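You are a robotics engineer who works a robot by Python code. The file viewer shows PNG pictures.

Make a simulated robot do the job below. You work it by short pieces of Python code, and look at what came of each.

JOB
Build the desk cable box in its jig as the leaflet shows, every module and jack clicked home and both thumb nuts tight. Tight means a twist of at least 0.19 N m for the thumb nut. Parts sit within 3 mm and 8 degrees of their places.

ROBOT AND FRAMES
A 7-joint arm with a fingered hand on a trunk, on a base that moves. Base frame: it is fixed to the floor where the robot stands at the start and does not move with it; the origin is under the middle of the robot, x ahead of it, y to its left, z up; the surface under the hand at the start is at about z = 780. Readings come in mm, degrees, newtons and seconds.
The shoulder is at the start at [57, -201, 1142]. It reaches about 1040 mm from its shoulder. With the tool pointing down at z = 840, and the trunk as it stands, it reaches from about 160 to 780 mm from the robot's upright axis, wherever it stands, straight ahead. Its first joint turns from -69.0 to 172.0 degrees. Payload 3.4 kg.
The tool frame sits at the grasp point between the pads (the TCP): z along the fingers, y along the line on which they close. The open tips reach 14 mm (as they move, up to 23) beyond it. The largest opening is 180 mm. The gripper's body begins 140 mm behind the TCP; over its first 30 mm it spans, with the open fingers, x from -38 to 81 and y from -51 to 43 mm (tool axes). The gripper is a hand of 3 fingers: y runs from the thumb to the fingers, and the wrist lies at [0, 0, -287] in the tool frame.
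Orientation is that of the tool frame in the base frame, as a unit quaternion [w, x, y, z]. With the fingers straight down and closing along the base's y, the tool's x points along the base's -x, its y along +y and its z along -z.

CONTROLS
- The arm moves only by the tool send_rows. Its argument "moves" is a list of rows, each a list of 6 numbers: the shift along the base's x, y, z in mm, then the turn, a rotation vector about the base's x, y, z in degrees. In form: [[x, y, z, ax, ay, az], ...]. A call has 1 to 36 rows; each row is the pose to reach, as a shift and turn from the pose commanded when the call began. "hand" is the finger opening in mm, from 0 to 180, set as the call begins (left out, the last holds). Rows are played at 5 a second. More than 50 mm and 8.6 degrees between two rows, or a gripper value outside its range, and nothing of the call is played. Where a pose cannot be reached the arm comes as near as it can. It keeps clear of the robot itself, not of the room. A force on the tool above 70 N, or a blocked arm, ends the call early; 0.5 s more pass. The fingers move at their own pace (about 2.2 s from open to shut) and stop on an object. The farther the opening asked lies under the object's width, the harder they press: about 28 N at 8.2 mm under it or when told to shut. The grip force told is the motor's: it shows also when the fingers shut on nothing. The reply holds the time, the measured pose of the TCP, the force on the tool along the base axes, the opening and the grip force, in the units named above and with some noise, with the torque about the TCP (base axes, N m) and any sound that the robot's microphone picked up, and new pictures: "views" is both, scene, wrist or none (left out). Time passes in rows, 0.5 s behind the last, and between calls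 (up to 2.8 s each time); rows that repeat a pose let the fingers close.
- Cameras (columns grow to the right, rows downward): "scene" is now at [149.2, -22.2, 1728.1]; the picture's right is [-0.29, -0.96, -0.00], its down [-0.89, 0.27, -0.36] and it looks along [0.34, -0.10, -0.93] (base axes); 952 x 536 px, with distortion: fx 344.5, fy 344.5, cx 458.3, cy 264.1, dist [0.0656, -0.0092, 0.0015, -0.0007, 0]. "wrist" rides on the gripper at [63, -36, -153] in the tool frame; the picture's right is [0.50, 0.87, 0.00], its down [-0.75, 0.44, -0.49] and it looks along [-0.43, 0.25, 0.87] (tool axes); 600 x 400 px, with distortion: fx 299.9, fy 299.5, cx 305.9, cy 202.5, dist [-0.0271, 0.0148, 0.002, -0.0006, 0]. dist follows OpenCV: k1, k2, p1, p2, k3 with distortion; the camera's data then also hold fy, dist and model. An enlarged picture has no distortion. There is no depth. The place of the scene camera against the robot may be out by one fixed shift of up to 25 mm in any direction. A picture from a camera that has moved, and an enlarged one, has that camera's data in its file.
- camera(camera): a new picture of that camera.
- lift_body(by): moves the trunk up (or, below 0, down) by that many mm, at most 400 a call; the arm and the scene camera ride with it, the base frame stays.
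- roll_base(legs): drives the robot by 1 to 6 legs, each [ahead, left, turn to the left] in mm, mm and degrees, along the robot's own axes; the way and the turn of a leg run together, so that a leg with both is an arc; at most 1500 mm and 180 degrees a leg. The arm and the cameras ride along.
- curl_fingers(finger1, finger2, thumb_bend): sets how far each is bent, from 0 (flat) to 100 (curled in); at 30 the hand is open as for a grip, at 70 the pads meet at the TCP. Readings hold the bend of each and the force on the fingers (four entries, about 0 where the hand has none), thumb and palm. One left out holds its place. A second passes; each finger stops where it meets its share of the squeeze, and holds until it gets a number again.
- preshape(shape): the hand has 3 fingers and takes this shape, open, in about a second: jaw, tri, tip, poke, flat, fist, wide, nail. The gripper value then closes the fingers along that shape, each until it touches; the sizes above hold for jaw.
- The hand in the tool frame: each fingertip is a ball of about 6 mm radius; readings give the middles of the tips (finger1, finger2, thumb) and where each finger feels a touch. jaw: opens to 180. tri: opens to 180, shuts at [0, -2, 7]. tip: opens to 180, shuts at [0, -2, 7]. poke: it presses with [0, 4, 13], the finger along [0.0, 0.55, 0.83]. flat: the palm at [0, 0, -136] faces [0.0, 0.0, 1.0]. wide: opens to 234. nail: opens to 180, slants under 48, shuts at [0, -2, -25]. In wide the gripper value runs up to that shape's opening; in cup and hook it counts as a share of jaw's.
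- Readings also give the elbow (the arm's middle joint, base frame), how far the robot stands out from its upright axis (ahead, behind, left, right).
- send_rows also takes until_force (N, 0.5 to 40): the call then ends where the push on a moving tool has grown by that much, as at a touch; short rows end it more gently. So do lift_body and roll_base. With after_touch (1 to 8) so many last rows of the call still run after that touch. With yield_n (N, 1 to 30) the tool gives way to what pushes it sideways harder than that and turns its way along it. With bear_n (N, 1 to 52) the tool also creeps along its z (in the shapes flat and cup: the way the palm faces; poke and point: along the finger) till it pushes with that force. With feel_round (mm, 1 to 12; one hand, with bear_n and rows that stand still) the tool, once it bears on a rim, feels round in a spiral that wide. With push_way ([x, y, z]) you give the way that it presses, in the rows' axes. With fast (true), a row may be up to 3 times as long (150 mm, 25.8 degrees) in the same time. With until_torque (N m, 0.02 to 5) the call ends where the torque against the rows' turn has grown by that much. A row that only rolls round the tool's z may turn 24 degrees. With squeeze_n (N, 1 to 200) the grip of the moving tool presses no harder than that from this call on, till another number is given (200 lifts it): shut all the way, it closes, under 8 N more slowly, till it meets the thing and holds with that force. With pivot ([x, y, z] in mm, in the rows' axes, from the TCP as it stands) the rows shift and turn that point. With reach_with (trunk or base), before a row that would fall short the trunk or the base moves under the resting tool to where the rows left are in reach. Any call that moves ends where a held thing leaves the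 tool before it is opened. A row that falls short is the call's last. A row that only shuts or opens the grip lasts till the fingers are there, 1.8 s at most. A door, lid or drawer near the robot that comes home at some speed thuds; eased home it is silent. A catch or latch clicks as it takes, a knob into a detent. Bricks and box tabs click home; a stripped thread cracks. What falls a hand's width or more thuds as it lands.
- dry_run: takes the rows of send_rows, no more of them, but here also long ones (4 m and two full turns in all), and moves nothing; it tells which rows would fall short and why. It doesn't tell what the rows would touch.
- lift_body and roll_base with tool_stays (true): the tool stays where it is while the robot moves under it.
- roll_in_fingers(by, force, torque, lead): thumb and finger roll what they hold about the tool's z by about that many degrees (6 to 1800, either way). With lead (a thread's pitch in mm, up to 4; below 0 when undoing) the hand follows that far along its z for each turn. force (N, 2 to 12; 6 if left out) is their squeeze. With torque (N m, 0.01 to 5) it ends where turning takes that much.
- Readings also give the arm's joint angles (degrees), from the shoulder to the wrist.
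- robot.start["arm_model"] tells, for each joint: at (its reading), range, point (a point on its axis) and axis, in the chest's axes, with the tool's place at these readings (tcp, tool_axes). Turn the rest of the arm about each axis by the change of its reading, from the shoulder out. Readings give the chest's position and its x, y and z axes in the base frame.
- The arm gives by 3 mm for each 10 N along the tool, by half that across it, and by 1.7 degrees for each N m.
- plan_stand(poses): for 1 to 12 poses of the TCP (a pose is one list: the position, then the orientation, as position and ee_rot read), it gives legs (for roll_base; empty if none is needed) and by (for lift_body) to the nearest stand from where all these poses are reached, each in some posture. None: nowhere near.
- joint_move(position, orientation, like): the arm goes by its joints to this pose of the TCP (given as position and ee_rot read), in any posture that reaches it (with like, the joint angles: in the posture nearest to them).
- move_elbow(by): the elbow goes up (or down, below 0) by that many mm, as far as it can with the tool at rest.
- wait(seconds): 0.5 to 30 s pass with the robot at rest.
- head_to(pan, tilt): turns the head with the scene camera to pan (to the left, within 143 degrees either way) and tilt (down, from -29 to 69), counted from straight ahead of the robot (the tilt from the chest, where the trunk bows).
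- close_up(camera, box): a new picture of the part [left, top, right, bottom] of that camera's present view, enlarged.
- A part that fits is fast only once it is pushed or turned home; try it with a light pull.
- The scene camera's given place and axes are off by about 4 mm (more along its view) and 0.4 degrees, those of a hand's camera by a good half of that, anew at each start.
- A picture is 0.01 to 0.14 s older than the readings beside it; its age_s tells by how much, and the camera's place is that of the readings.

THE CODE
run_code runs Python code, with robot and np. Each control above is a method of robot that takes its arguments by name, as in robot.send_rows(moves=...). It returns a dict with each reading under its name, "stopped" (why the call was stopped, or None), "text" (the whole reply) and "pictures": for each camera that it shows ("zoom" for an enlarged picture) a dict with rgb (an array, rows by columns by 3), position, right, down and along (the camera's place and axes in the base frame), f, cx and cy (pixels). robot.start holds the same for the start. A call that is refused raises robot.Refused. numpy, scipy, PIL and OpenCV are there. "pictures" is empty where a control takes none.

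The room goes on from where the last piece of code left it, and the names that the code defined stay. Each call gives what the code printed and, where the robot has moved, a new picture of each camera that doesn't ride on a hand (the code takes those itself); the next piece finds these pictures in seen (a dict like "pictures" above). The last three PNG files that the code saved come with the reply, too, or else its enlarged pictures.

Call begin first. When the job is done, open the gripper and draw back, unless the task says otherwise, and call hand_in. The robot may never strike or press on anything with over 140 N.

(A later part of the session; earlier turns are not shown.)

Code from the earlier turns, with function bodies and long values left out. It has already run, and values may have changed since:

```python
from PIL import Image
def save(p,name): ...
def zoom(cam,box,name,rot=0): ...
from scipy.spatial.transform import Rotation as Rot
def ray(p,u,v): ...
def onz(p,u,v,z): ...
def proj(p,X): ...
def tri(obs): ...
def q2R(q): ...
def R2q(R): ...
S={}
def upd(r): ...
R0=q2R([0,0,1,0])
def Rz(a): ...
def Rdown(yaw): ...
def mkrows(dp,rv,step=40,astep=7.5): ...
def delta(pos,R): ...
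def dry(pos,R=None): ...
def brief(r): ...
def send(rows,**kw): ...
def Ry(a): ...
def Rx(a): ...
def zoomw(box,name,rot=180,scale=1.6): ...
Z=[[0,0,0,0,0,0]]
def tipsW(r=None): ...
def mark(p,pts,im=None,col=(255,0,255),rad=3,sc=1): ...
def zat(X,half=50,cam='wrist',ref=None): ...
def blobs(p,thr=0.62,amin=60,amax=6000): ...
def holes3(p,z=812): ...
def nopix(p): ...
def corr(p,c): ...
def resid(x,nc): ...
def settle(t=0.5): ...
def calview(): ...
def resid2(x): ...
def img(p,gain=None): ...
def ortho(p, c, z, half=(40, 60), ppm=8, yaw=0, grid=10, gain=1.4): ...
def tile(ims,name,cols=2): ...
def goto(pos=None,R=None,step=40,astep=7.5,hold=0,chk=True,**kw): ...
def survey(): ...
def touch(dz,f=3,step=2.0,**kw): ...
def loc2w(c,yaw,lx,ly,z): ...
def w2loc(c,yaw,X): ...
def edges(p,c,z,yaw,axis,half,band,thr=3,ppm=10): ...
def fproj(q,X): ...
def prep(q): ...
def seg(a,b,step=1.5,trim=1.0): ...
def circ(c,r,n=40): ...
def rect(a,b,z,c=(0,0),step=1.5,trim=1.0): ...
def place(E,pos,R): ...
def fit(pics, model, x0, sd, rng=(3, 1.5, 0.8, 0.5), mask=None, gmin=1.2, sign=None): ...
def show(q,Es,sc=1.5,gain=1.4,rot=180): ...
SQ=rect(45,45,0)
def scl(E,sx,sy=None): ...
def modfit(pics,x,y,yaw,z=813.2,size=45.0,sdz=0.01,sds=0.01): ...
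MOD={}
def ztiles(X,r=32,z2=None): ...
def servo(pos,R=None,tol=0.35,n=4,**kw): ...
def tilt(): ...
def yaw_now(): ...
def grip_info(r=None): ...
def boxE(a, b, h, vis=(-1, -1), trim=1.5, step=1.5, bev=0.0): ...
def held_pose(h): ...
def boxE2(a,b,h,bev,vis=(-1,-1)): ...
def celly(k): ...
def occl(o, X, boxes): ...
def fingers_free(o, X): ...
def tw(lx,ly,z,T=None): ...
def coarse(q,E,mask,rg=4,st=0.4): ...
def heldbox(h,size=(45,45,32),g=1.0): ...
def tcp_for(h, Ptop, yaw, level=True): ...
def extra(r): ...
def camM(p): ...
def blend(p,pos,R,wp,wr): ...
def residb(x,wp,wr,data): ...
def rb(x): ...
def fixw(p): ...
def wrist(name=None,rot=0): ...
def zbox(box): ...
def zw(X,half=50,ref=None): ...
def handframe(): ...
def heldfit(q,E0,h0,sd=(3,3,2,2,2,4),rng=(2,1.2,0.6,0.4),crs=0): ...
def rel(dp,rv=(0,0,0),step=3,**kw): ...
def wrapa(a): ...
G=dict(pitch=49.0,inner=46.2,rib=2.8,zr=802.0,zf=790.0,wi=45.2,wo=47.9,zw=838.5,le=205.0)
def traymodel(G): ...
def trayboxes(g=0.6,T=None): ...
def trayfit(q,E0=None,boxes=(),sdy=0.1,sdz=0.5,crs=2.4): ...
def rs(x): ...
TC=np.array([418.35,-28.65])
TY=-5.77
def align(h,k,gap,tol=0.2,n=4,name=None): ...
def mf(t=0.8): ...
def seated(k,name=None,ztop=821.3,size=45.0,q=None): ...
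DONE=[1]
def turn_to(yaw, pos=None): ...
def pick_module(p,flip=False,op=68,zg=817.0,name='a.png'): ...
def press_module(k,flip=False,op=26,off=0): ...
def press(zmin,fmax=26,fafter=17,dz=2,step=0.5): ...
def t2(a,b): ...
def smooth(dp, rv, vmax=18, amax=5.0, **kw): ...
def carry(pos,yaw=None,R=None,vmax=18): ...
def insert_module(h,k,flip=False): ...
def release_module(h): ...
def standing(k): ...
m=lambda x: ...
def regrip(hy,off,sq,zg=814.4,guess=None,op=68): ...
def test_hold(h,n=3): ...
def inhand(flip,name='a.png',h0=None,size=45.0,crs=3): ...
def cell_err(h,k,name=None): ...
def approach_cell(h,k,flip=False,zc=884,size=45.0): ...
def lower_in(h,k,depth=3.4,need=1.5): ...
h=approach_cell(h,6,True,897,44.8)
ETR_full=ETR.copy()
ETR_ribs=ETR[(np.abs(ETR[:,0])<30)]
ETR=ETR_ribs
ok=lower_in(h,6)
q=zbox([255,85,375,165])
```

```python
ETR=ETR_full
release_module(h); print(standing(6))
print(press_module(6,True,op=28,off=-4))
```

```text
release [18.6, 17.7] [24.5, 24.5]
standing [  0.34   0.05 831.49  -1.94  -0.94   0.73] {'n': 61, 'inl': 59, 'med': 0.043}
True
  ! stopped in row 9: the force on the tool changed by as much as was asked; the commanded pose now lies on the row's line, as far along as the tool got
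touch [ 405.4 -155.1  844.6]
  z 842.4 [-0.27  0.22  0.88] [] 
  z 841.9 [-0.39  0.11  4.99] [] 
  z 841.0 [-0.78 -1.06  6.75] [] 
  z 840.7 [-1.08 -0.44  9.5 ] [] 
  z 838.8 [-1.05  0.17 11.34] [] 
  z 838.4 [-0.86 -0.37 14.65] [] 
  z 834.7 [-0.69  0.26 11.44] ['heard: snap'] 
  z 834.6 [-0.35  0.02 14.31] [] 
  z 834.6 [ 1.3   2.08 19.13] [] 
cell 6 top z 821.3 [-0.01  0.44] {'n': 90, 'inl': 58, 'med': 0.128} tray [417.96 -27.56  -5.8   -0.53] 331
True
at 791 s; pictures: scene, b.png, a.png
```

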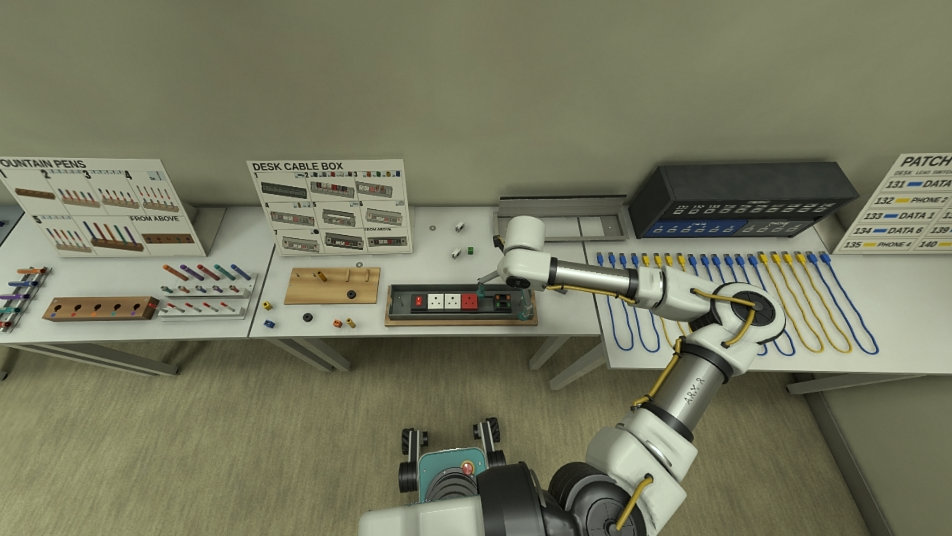

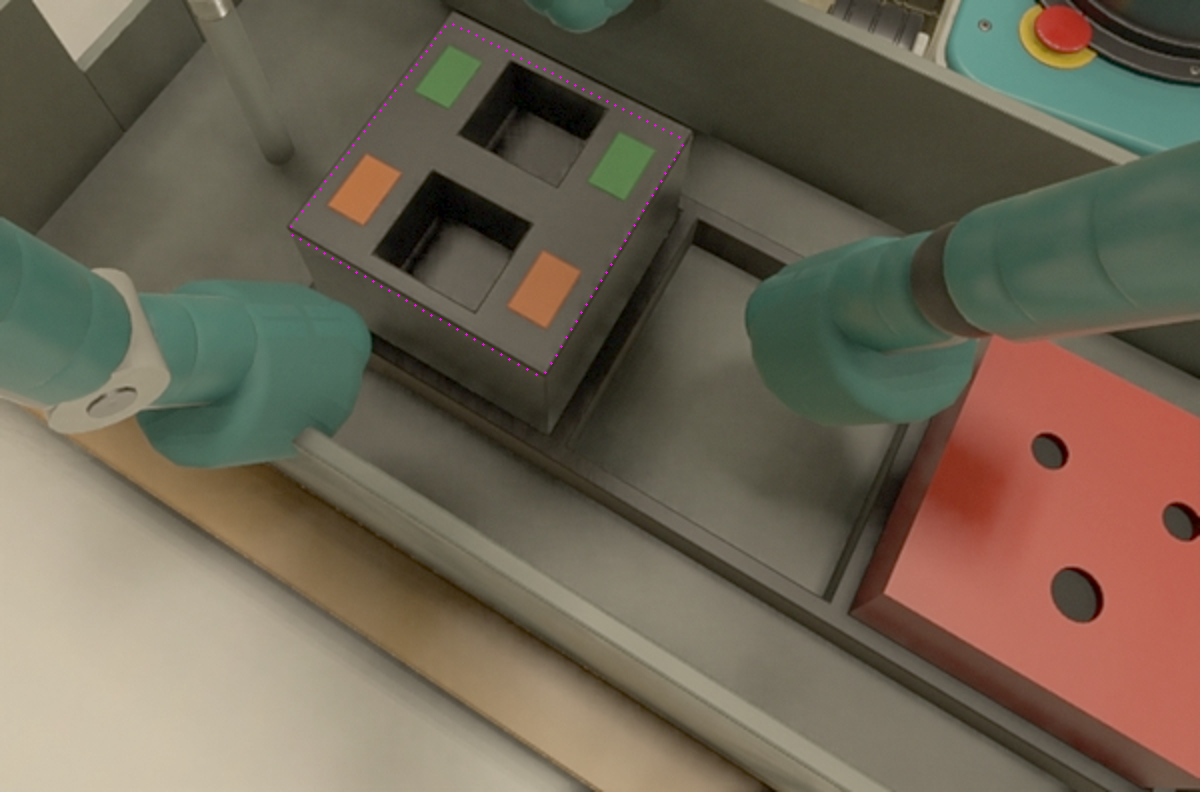

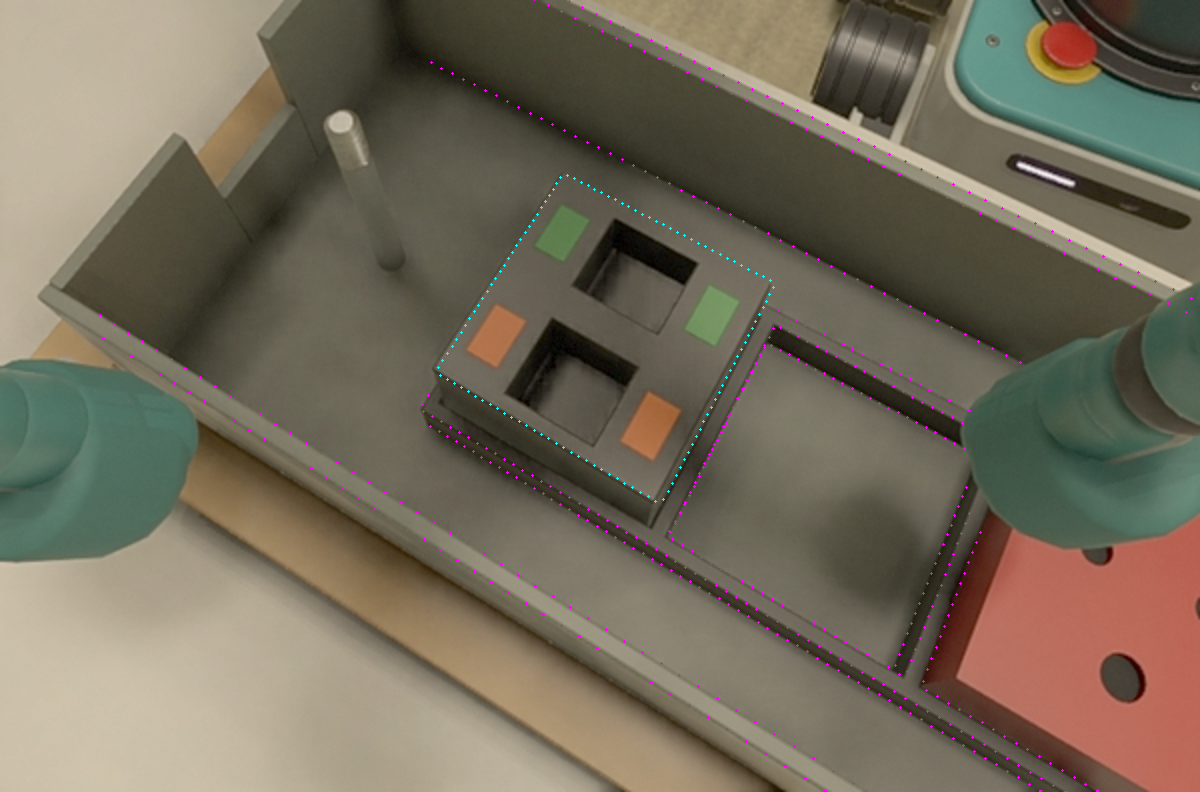

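```python
goto([S['p'][0],S['p'][1],905]); send(Z*3,hand=68)
p=MOD['grey']; off=14.5
turn_to(p[2],np.r_[p[:2],905]+Rz(p[2]).apply([0,-off,0]))
Rg=Rz(p[2])*Rx(-6)*R0
goto(np.r_[p[:2],850]+Rz(p[2]).apply([0,-off,0]),Rg,step=15); settle(0.7)
for zt in (819,815.6):
    q=ztiles([p[0],p[1],813],36); p,info,E=modfit(q,*p[:3],size=44.9,sdz=2); print('see',p,info['inl'])
    tgt=np.r_[p[:2],0]+Rz(p[2]).apply([0,-off,0])
    r=rel(np.r_[tgt[:2]-S['bp'][:2],(zt-813.2)-(S['bp'][2]-(p[3]+813.2)/2)],step=3,until_force=3); settle(0.7)
r=send(Z*10,hand=0,squeeze_n=7); extra(r); settle(1.5); print(grip_info(),S['r']['finger forces'][4])
h=inhand(False,'a.png',[0,16,-0.2,6,0,0],44.9)
h=test_hold(h,1) if False else h
rel([0,0,5],step=1); settle(2); h=inhand(False,'a.png',h,44.9); print(grip_info())
```

```text
see [ 452.83 -339.64   58.81  812.81   44.9 ] 95
see [ 453.03 -340.05   58.9   811.88   44.9 ] 109
w=31.3 g=7.0 ff=[6.3, 6.3, 0.0, 0.0] tips=[[25.5, 15.8, 6.8], [-27.4, 15.9, 7.6], [0.1, -8.6, 6.1]] touch=[[22.1, 14.3, 6.3], [-23.1, 16.4, 6.5], [0.2, -4.8, 5.7]] F=[0.24, -0.05, 0.15] 4.0
in hand [ 1.3  17.87 -1.07  4.21 -0.58 -0.14] {'n': 141, 'inl': 122, 'med': 0.064}
in hand [ 1.2  17.63 -0.44  4.12 -0.25  0.06] {'n': 149, 'inl': 141, 'med': 0.04}
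w=32.0 g=7.0 ff=[6.8, 6.9, 0.0, 0.1] tips=[[25.8, 14.9, 6.0], [-27.4, 15.9, 7.6], [0.1, -8.6, 6.1]] touch=[[21.6, 15.0, 6.2], [-23.4, 16.9, 7.3], [0.2, -5.6, 6.5]] F=[-0.15, 0.1, -0.41]
at 820 s; pictures: scene, a.png
```

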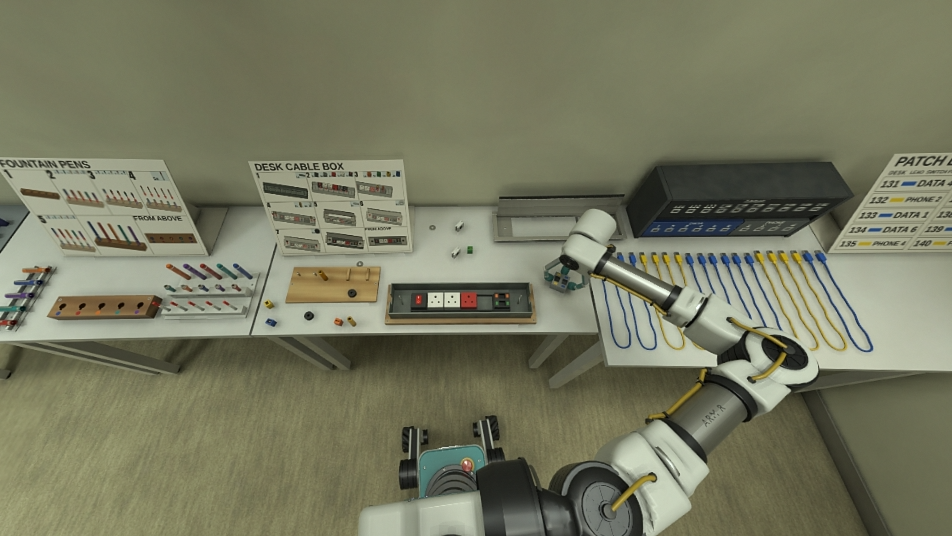

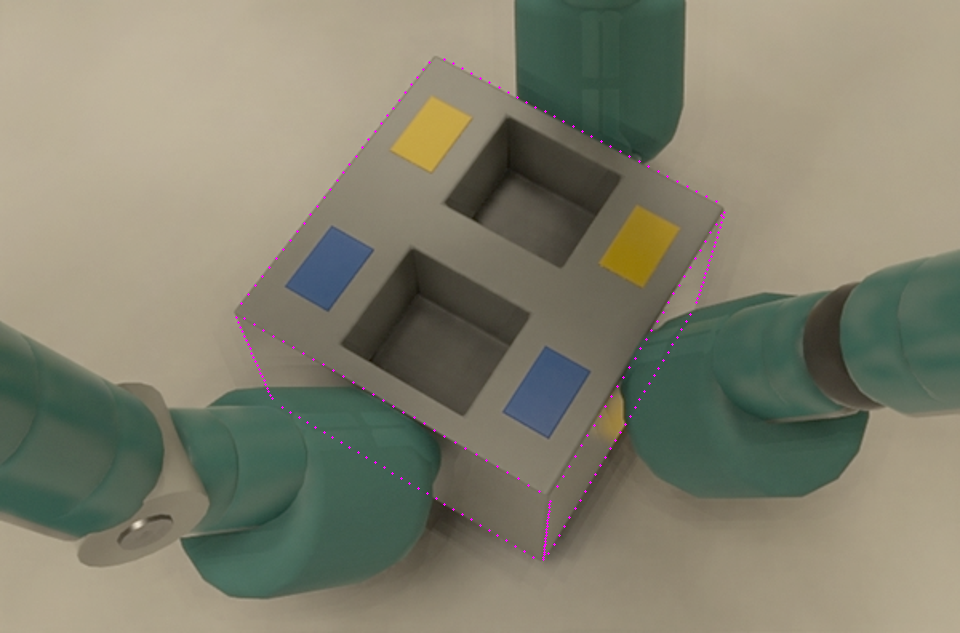

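```python
h=approach_cell(h,5,False,897,44.9)
```

```text
in hand [ 1.19 17.97 -0.82  4.3  -0.13  0.2 ] {'n': 156, 'inl': 145, 'med': 0.048}
in hand [ 1.15 17.98 -0.74  4.17 -0.1   0.18] {'n': 157, 'inl': 148, 'med': 0.033}
err [0.67 0.31] dyaw -0.25 tilt [0.42 0.  ] gap 22.9 tray [418.84 -28.21  -5.91  -0.39] 197 250
err [-0.04  1.44] dyaw 0.30 tilt [-0.09 -0.05] gap 9.1 tray [419.58 -26.35  -5.86  -0.14] 187 232
err [-0.05  1.51] dyaw -0.22 tilt [-0.23 -0.12] gap 10.6 tray [419.62 -26.13  -5.8    0.22] 160 211
at 836 s; pictures: scene, a.png
```

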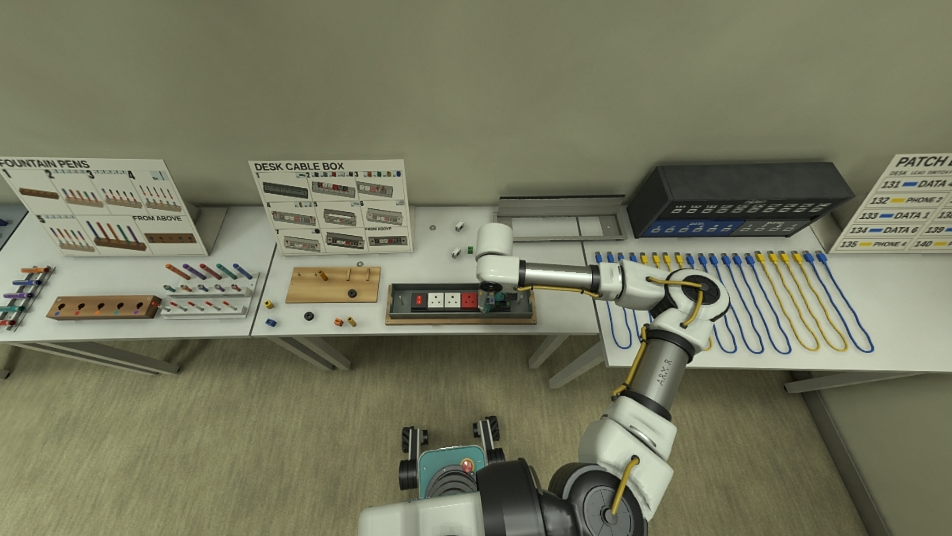

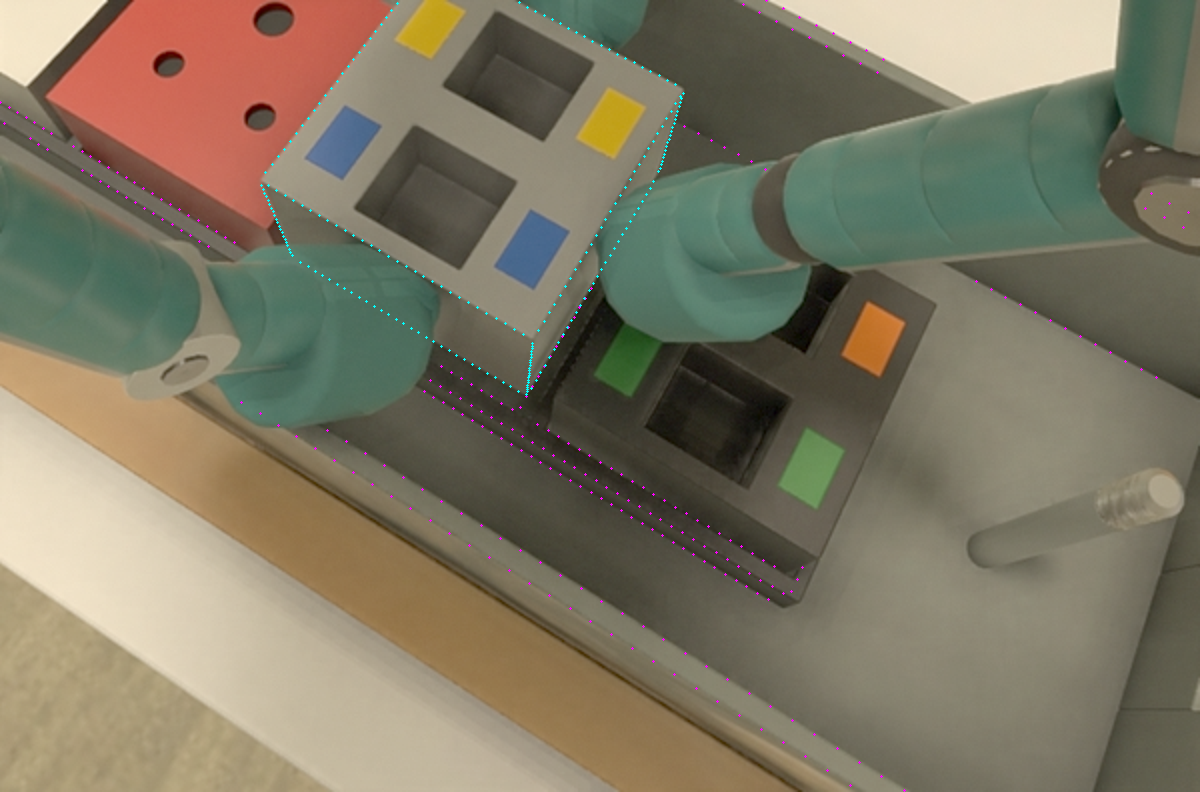

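```python
wrist(); c,R=held_pose(h); q=ztiles(c,32)
PK=rect(15.3,17,0,step=0.8,trim=0.8)
def pm(x):
    L=[place(scl(PK,x[0]/15.3,x[1]/17)+[sx*x[2],0,0,0,0,0],c+R.apply([x[3],x[4],0]),R) for sx in(-1,1)]
    return np.concatenate(L)
x,info=fit(q,pm,[15.3,17,11.2,0,0],[1,1,1,1,1],(1.0,0.6,0.4)); print(x,info)
PX,PY,PO=x[:3]
def modtops(ks):
    L=[scl(SQ,44.9/45)+[0,celly(k),821.4,0,0,0] for k in ks if k!=1]
    L+=[scl(PK,PX/15.3,PY/17)[::2]+[sx*PO,celly(k),821.4,0,0,0] for k in ks if k>=5 for sx in(-1,1)]
    return np.concatenate(L)
def trayboxes(g=0.6,T=None):
    T=T if T is not None else (TC[0],TC[1],TY,0); R=Rz(T[2]); dz=T[3]; e=0.15
    B=[(tw(sx*(G['wi']+G['wo'])/2,0,(G['zw']+785)/2+dz,T),R,((G['wo']-G['wi'])/2-e,205,(G['zw']-785)/2-e)) for sx in(-1,1)]
    zc=(G['zr']+G['zf'])/2+dz; hz=(G['zr']-G['zf'])/2-e
    B+=[(tw(sx*(G['inner']+G['rib'])/2,0,zc,T),R,(G['rib']/2-e,148,hz)) for sx in(-1,1)]
    B+=[(tw(0,(k-3)*G['pitch'],zc,T),R,(25,G['rib']/2-e,hz)) for k in range(7)]
    B+=[(tw(0,celly(k),805+dz,T),R,(22.5+g,22.5+g,16)) for k in DONE]
    return B
ETR=np.concatenate([ETR_full,modtops(DONE)]); print(DONE)
cell_err(h,5,'a.png')
```

```text
[15.69 17.8  11.49 -0.01  0.  ] {'n': 160, 'inl': 160, 'med': 0.013}
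[1, 2, 3, 4, 6]
err [-0.3  -0.93] dyaw -0.14 tilt [-0.24 -0.12] gap 10.7 tray [419.2  -28.48  -5.72   0.05] 276 373
at 836 s; pictures: scene, a.png
```

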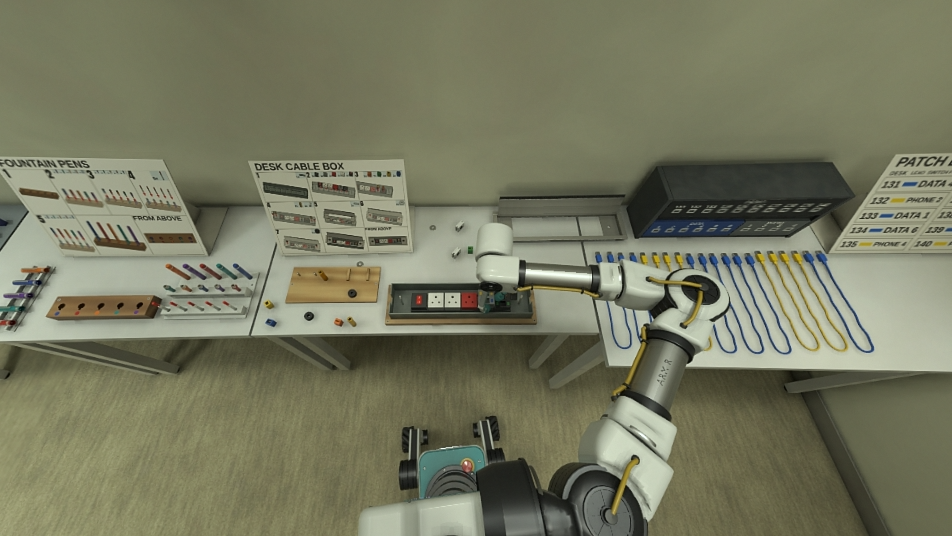

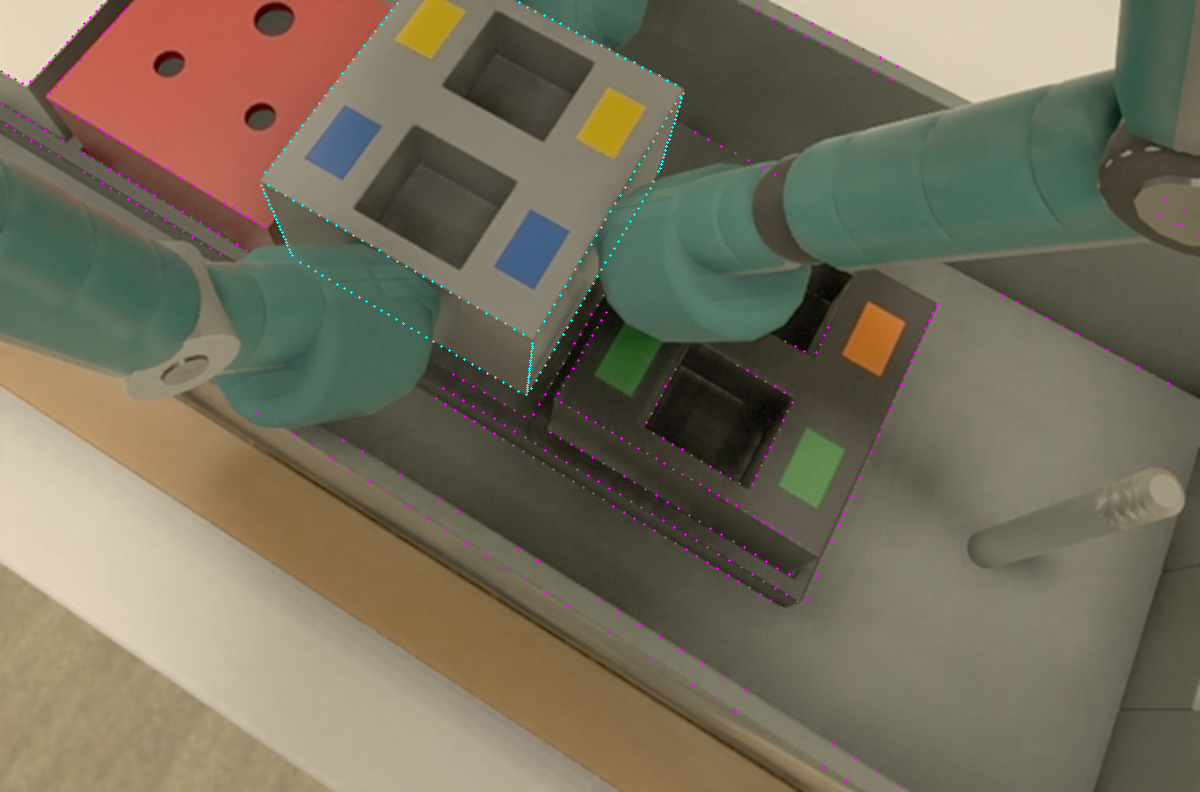

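```python
ok=lower_in(h,5,depth=2.8,need=1.0); print(ok,S['p'],S['r']['bend'],S['r']['finger forces'])
```

```text
err [-0.3  -0.92] dyaw -0.13 tilt [-0.24 -0.12] gap 10.7 tray [419.19 -28.47  -5.71   0.09] 277 370
err [-0.33 -0.62] dyaw -0.16 tilt [-0.18 -0.14] gap 2.6 tray [419.02 -27.66  -5.8   -0.59] 268 360
err [-0.27  0.23] dyaw -0.16 tilt [-0.18 -0.15] gap 2.2 tray [418.94 -28.57  -5.8    0.23] 253 347
err [0.66 0.03] dyaw -0.16 tilt [-0.21 -0.13] gap 1.9 tray [418.84 -29.01  -5.71  -0.75] 267 352
err [ 0.55 -0.17] dyaw -0.19 tilt [-0.25 -0.06] gap 2.5 tray [419.33 -28.85  -5.76  -0.31] 262 346
  ! stopped in row 8: the force on the tool changed by as much as was asked; the commanded pose now lies on the row's line, as far along as the tool got
err [0.28 0.24] dyaw -0.18 tilt [-0.25 -0.15] gap -1.2 tray [419.05 -27.63  -5.76  -0.03] 266 338
w=31.9 g=7.2 ff=[7.0, 6.9, 0.0, 0.0] tips=[[25.8, 14.9, 6.0], [-27.4, 15.9, 7.6], [-0.2, -10.2, 6.0]] touch=[[22.3, 15.2, 6.3], [-22.7, 16.5, 7.1], [0.2, -6.6, 6.8]] F=[0.2, -0.41, 0.41]
True [ 408.4 -119.1  834. ] [60.0, 59.0, 67.0] [7.0, 6.9, 0.0, 0.0, 2.1, 0.0]
at 846 s; pictures: scene, a.png
```

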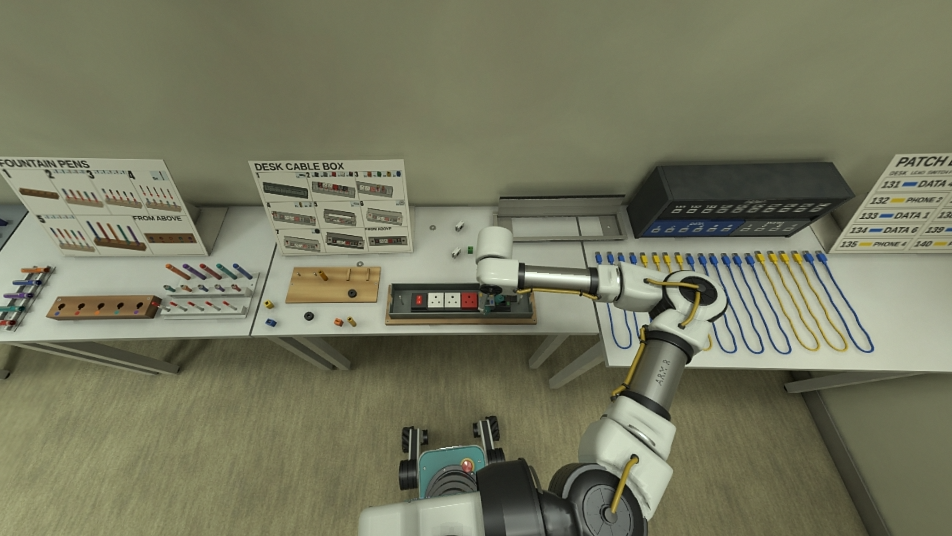

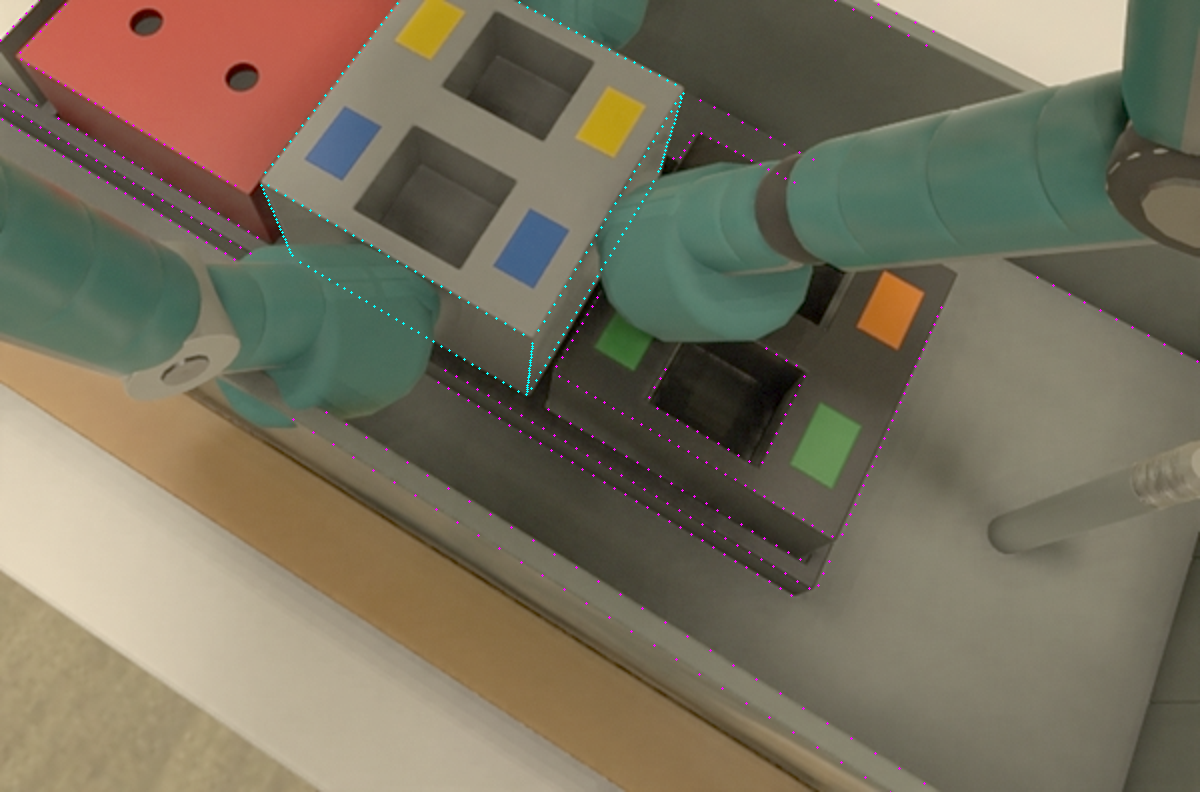

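```python
rel([0.2,0.1,-1.3],step=0.4); cell_err(h,5); print(grip_info())
r=upd(robot.curl_fingers(finger1=58.2,finger2=57.2,thumb_bend=65)); print(grip_info(),r['bend'])
r=send([[0,0,i*1.2,0,0,0] for i in range(1,17)]); extra(r); print(grip_info())
print(standing(5))
```

```text
err [-0.27  0.25] dyaw -0.16 tilt [-0.13 -0.1 ] gap -1.5 tray [418.89 -27.88  -5.71  -0.14] 273 346
w=31.9 g=7.1 ff=[6.9, 7.0, 0.1, 0.0] tips=[[25.8, 14.9, 6.0], [-27.4, 15.9, 7.6], [-0.2, -10.2, 6.0]] touch=[[22.6, 14.8, 6.4], [-23.0, 15.9, 6.6], [-1.0, -7.7, 10.4]] F=[-1.65, -0.74, 2.79]
w=25.5 g=1.4 ff=[0.5, 2.5, 0.0, 0.0] tips=[[28.2, 14.9, 7.0], [-29.5, 16.6, 6.6], [-0.2, -14.5, 5.6]] touch=[[31.8, 17.6, 1.3], [-43.2, 22.9, -4.5], None] F=[-1.41, 0.02, 1.74] [59.0, 58.0, 65.0]
w=29.6 g=0.0 ff=[0.0, 0.0, 0.0, 0.0] tips=[[29.7, 17.1, 7.1], [-30.8, 17.8, 7.1], [0.4, -17.2, 6.4]] touch=None F=[0.4, 0.5, -0.6]
standing [ -0.36   0.4  831.31  -1.68   1.68   0.42] {'n': 71, 'inl': 63, 'med': 0.024}
True
at 853 s; pictures: scene, b.png
```

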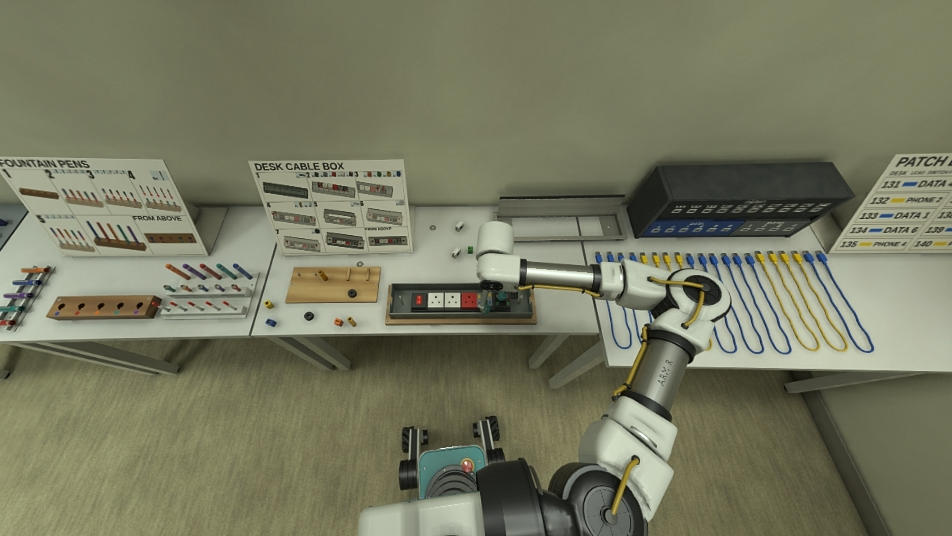

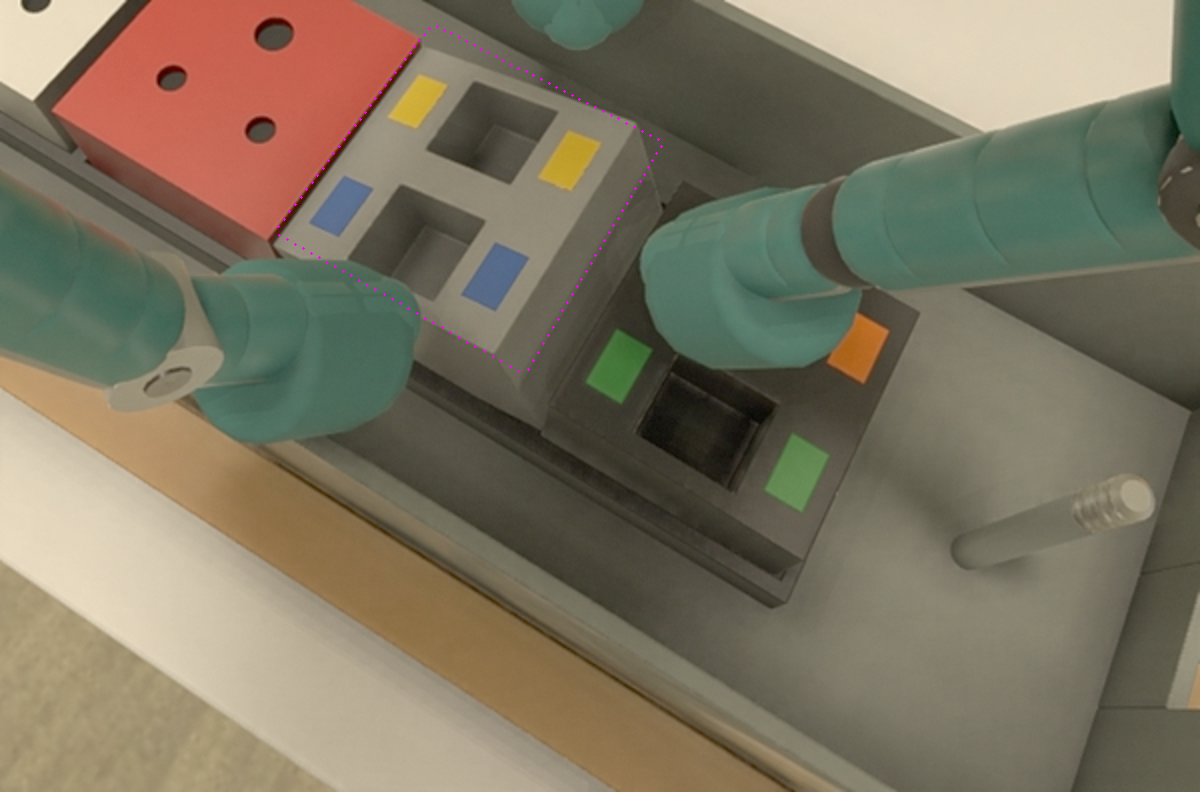

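```python
def posefit(k,g0,name='a.png'):
    settle(0.6); q=zbox([150,30,450,230]); t,info,Et=trayfit(q,boxes=[(tw(0,celly(k),814),Rz(TY),(26,28,22))],sdy=0.3,sdz=1)
    c=tw(0,celly(k),0,t); q=ztiles(c+[0,0,826],38)
    E0=np.concatenate([scl(SQ,44.9/45)]+[scl(PK,PX/15.3,PY/17)+[sx*PO,0,0,0,0,0] for sx in(-1,1)])
    m=lambda x,E0=E0: place(E0,c+Rz(t[2]).apply([x[0],x[1],0])+[0,0,x[2]+t[3]],Rz(t[2])*Rot.from_rotvec(x[3:6],degrees=True))
    best=None
    for g in g0:
        x,inf=fit(q,m,g,[2,2,3,5,3,2],(2.5,1.5,0.8,0.5))
        if best is None or inf['inl']>best[1]['inl']: best=(x,inf)
    x,inf=best; print('pose',x,inf)
    R=Rot.from_rotvec(x[3:6],degrees=True)
    print('bottom corners',[np.round(np.array(x[:3])+R.apply([sx*22.5,sy*22.5,-32]),1).tolist() for sx in(-1,1) for sy in(-1,1)])
    show(q,[m(x),m(x,boxE(45,45,32))[112:]],2,1.6).save(name); return x
x=posefit(5,[[0,y,z,a,0,0] for y,z,a in ((3,829,-8),(5,828,-12),(6,827,-14),(4,828,-10))])
```

```text
pose [  0.11   4.65 825.49 -17.52   0.07   0.01] {'n': 243, 'inl': 243, 'med': 0.014}
bottom corners [[-22.4, -26.4, 801.8], [-22.4, 16.5, 788.2], [22.6, -26.4, 801.7], [22.6, 16.5, 788.2]]
at 854 s; pictures: scene, a.png
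```

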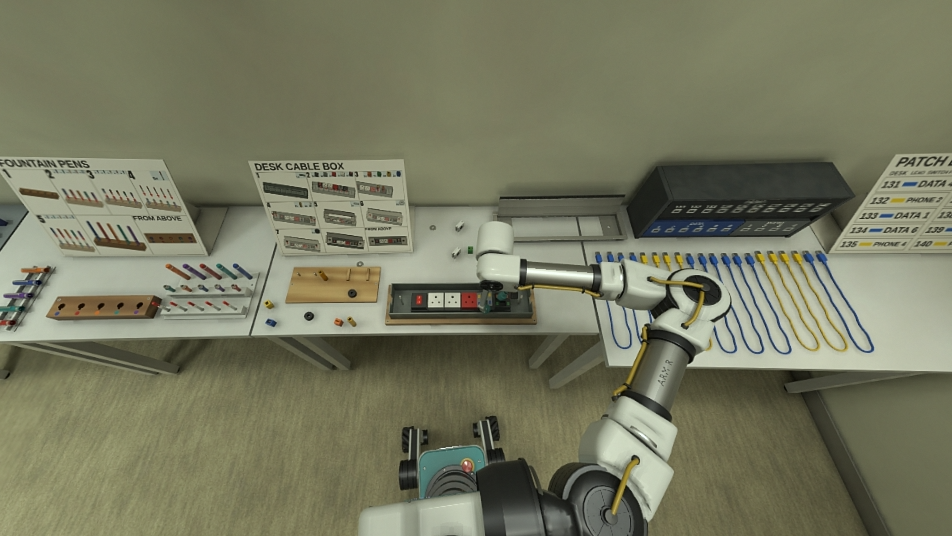

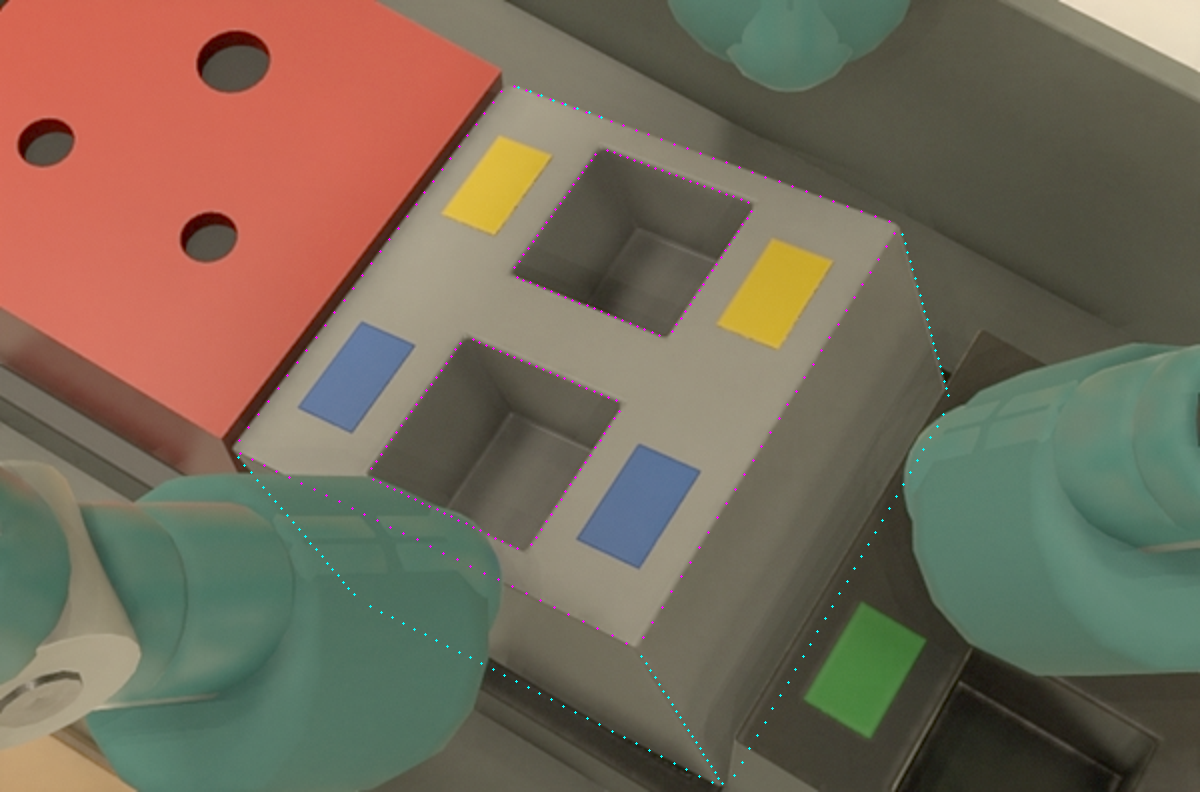

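```python
XG=x.copy()
rel([0,0,25],step=6)
r=upd(robot.curl_fingers(finger1=57.5,finger2=57.5,thumb_bend=100)); settle(1.5); print(grip_info(),S['r']['bend'])
for b_ in (58,57):
    upd(robot.curl_fingers(finger1=b_,finger2=b_)); settle(1); print(b_,S['r']['fingertips'])
wrist('a.png',180);
```

```text
w=34.4 g=0.0 ff=[0.1, 0.0, 0.0, 0.0] tips=[[30.9, 16.6, 7.1], [-30.8, 17.8, 7.1], [0.3, 40.5, -24.4]] touch=None F=[-0.22, 0.17, 0.05] [57.0, 57.0, 95.0]
58 [[30.9, 16.6, 7.1], [-30.8, 17.8, 7.1], [0.1, 53.2, -37.7]]
57 [[32.8, 19.0, 6.4], [-32.7, 19.0, 6.4], [0.1, 53.2, -37.7]]
at 862 s; pictures: scene, a.png
```

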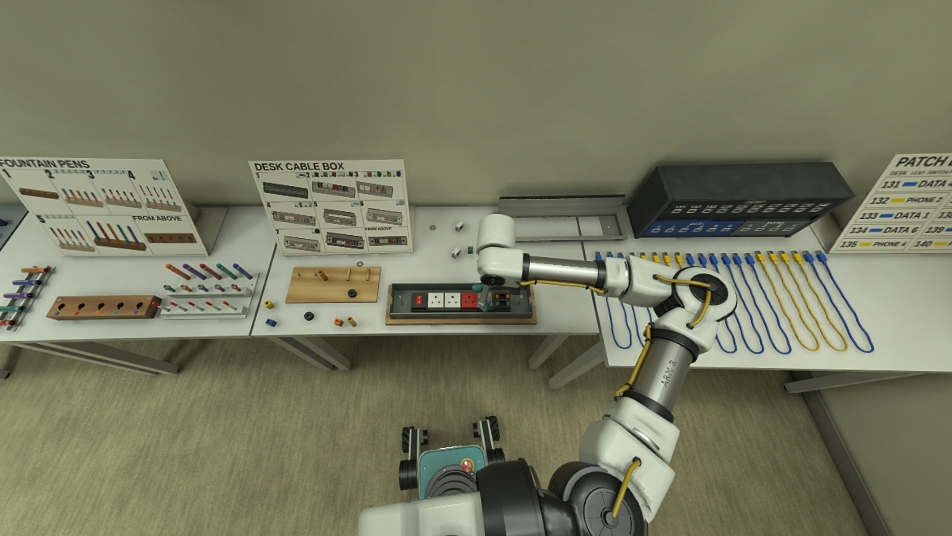

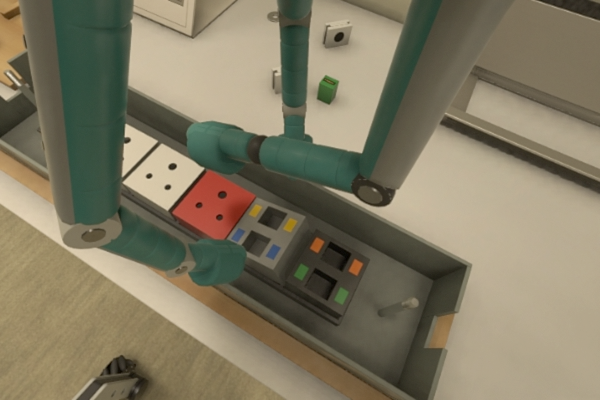

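```python
upd(robot.curl_fingers(finger1=58.2,finger2=58.2)); settle(1); print(S['r']['fingertips'])
Rg=Rz(TY)*Rx(-6)*R0; Rh=Rg*R0.inv()
tb=np.array([0,17.3,-7.0])
tgt=tw(0.1,celly(5)-8.2,824.6)
goto(tgt-Rh.apply(tb)+[0,0,14],Rg,step=6); 
def ball_err(tgt_local,k=5):
    settle(0.7); q=zbox([150,30,450,230]); t,info,Et=trayfit(q,boxes=[(tw(0,celly(k),814),Rz(TY),(26,28,22))],sdy=0.3,sdz=1)
    o,Rh=handframe(); b=o+Rh.apply(tb); T=tw(tgt_local[0],celly(k)+tgt_local[1],tgt_local[2]+t[3],t)
    print('ball err',T-b,t,info['inl']); return T-b
for dz in (12,6):
    e=ball_err([0.1,-8.2,824.6+dz]); rel(e*[0.8,0.8,1],step=2,until_force=3)
e=ball_err([0.1,-8.2,824.6]); r=rel(e*[0.7,0.7,1],step=0.7,until_force=3)
e=ball_err([0.1,-8.2,824.6]); print(grip_info()); wrist('a.png',180);
```

```text
[[28.5, 16.3, 7.0], [-29.4, 16.5, 7.6], [0.1, 53.2, -37.7]]
ball err [ 1.08  0.5  -0.75] [418.7  -27.86  -5.7   -0.15] 311
ball err [ 0.    0.51 -6.48] [419.1  -28.55  -5.75  -0.97] 289
ball err [-0.26  0.01 -6.65] [418.87 -28.52  -5.79  -0.7 ] 303
ball err [ 0.36 -0.03 -0.66] [419.58 -27.52  -5.84  -0.22] 289
w=49.6 g=1.7 ff=[1.6, 2.3, 0.0, 0.1] tips=[[28.0, 17.3, 6.6], [-28.7, 17.7, 5.6], [0.1, 53.2, -37.7]] touch=[[38.6, 22.0, -1.5], [-41.8, 22.8, -5.3], None] F=[-1.42, -0.96, 1.69]
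at 873 s; pictures: scene, a.png
```

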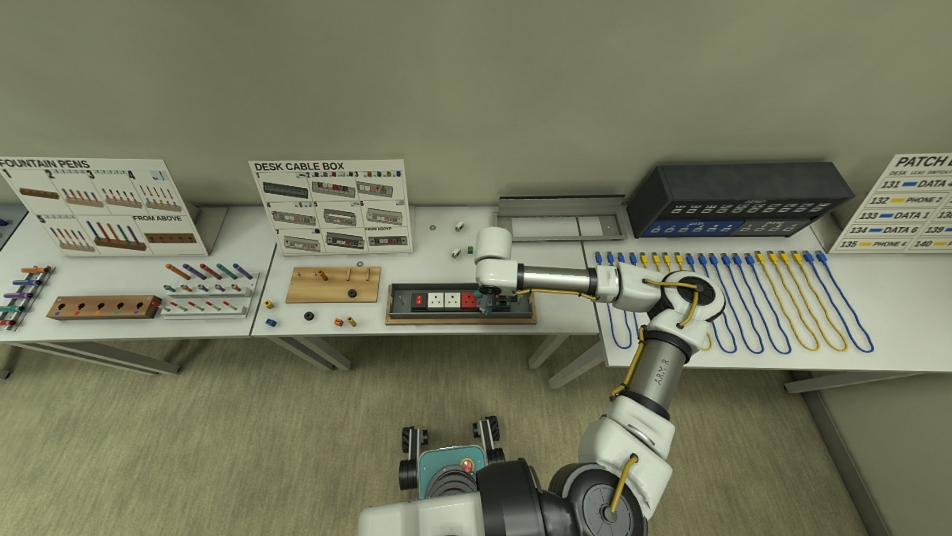

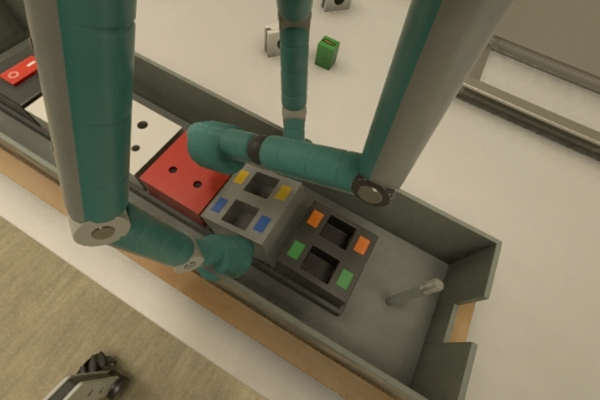

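```python
upd(robot.curl_fingers(finger1=58.8,finger2=58.8)); rel([0.2,0,-1.0],step=0.5); settle(0.5); print(grip_info())
upd(robot.curl_fingers(finger1=64,finger2=64)); settle(1.5); print(grip_info())
EPK=np.concatenate([scl(SQ,44.9/45)]+[scl(PK,PX/15.3,PY/17)+[sx*PO,0,0,0,0,0] for sx in(-1,1)])
def inhand_pk(h0,name='a.png'):
    wrist(); c,R=held_pose(h0); q=ztiles(c,38,c[2]-32)
    h,info,E=heldfit(q,EPK,h0,sd=(3,3,3,4,3,3),rng=(2,1.2,0.7,0.4)); c,R=held_pose(h)
    print('in hand',h,info,'world tilt',(Rz(-TY)*R).as_rotvec(degrees=True))
    if name: show(q,[E],1.6,1.5).save(name)
    return h
wrist(); o,Rh=handframe(); c=tw(XG[0],celly(5)+XG[1],XG[2]); Rm=Rz(TY)*Rot.from_rotvec(XG[3:],degrees=True)
h=inhand_pk(np.r_[Rh.inv().apply(c-o),(Rh.inv()*Rm).as_rotvec(degrees=True)])
```

```text
w=49.2 g=5.0 ff=[4.3, 5.2, 0.0, 0.0] tips=[[28.1, 17.0, 6.5], [-27.8, 15.9, 6.7], [0.1, 53.2, -37.7]] touch=[[39.8, 23.3, -3.8], [-40.7, 21.8, -4.7], None] F=[-2.15, -1.57, 4.38]
w=50.0 g=3.9 ff=[3.7, 4.4, 0.0, 0.0] tips=[[28.4, 15.9, 6.7], [-27.5, 15.4, 7.2], [0.1, 53.2, -37.7]] touch=[[35.7, 21.1, -1.9], [-37.4, 19.8, -2.5], None] F=[-0.74, -0.09, 4.16]
in hand [  0.09  29.26  -4.58 -11.65   0.27  -0.17] {'n': 263, 'inl': 263, 'med': 0.017} world tilt [-17.36  -0.04  -0.29]
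at 878 s; pictures: scene, a.png
```

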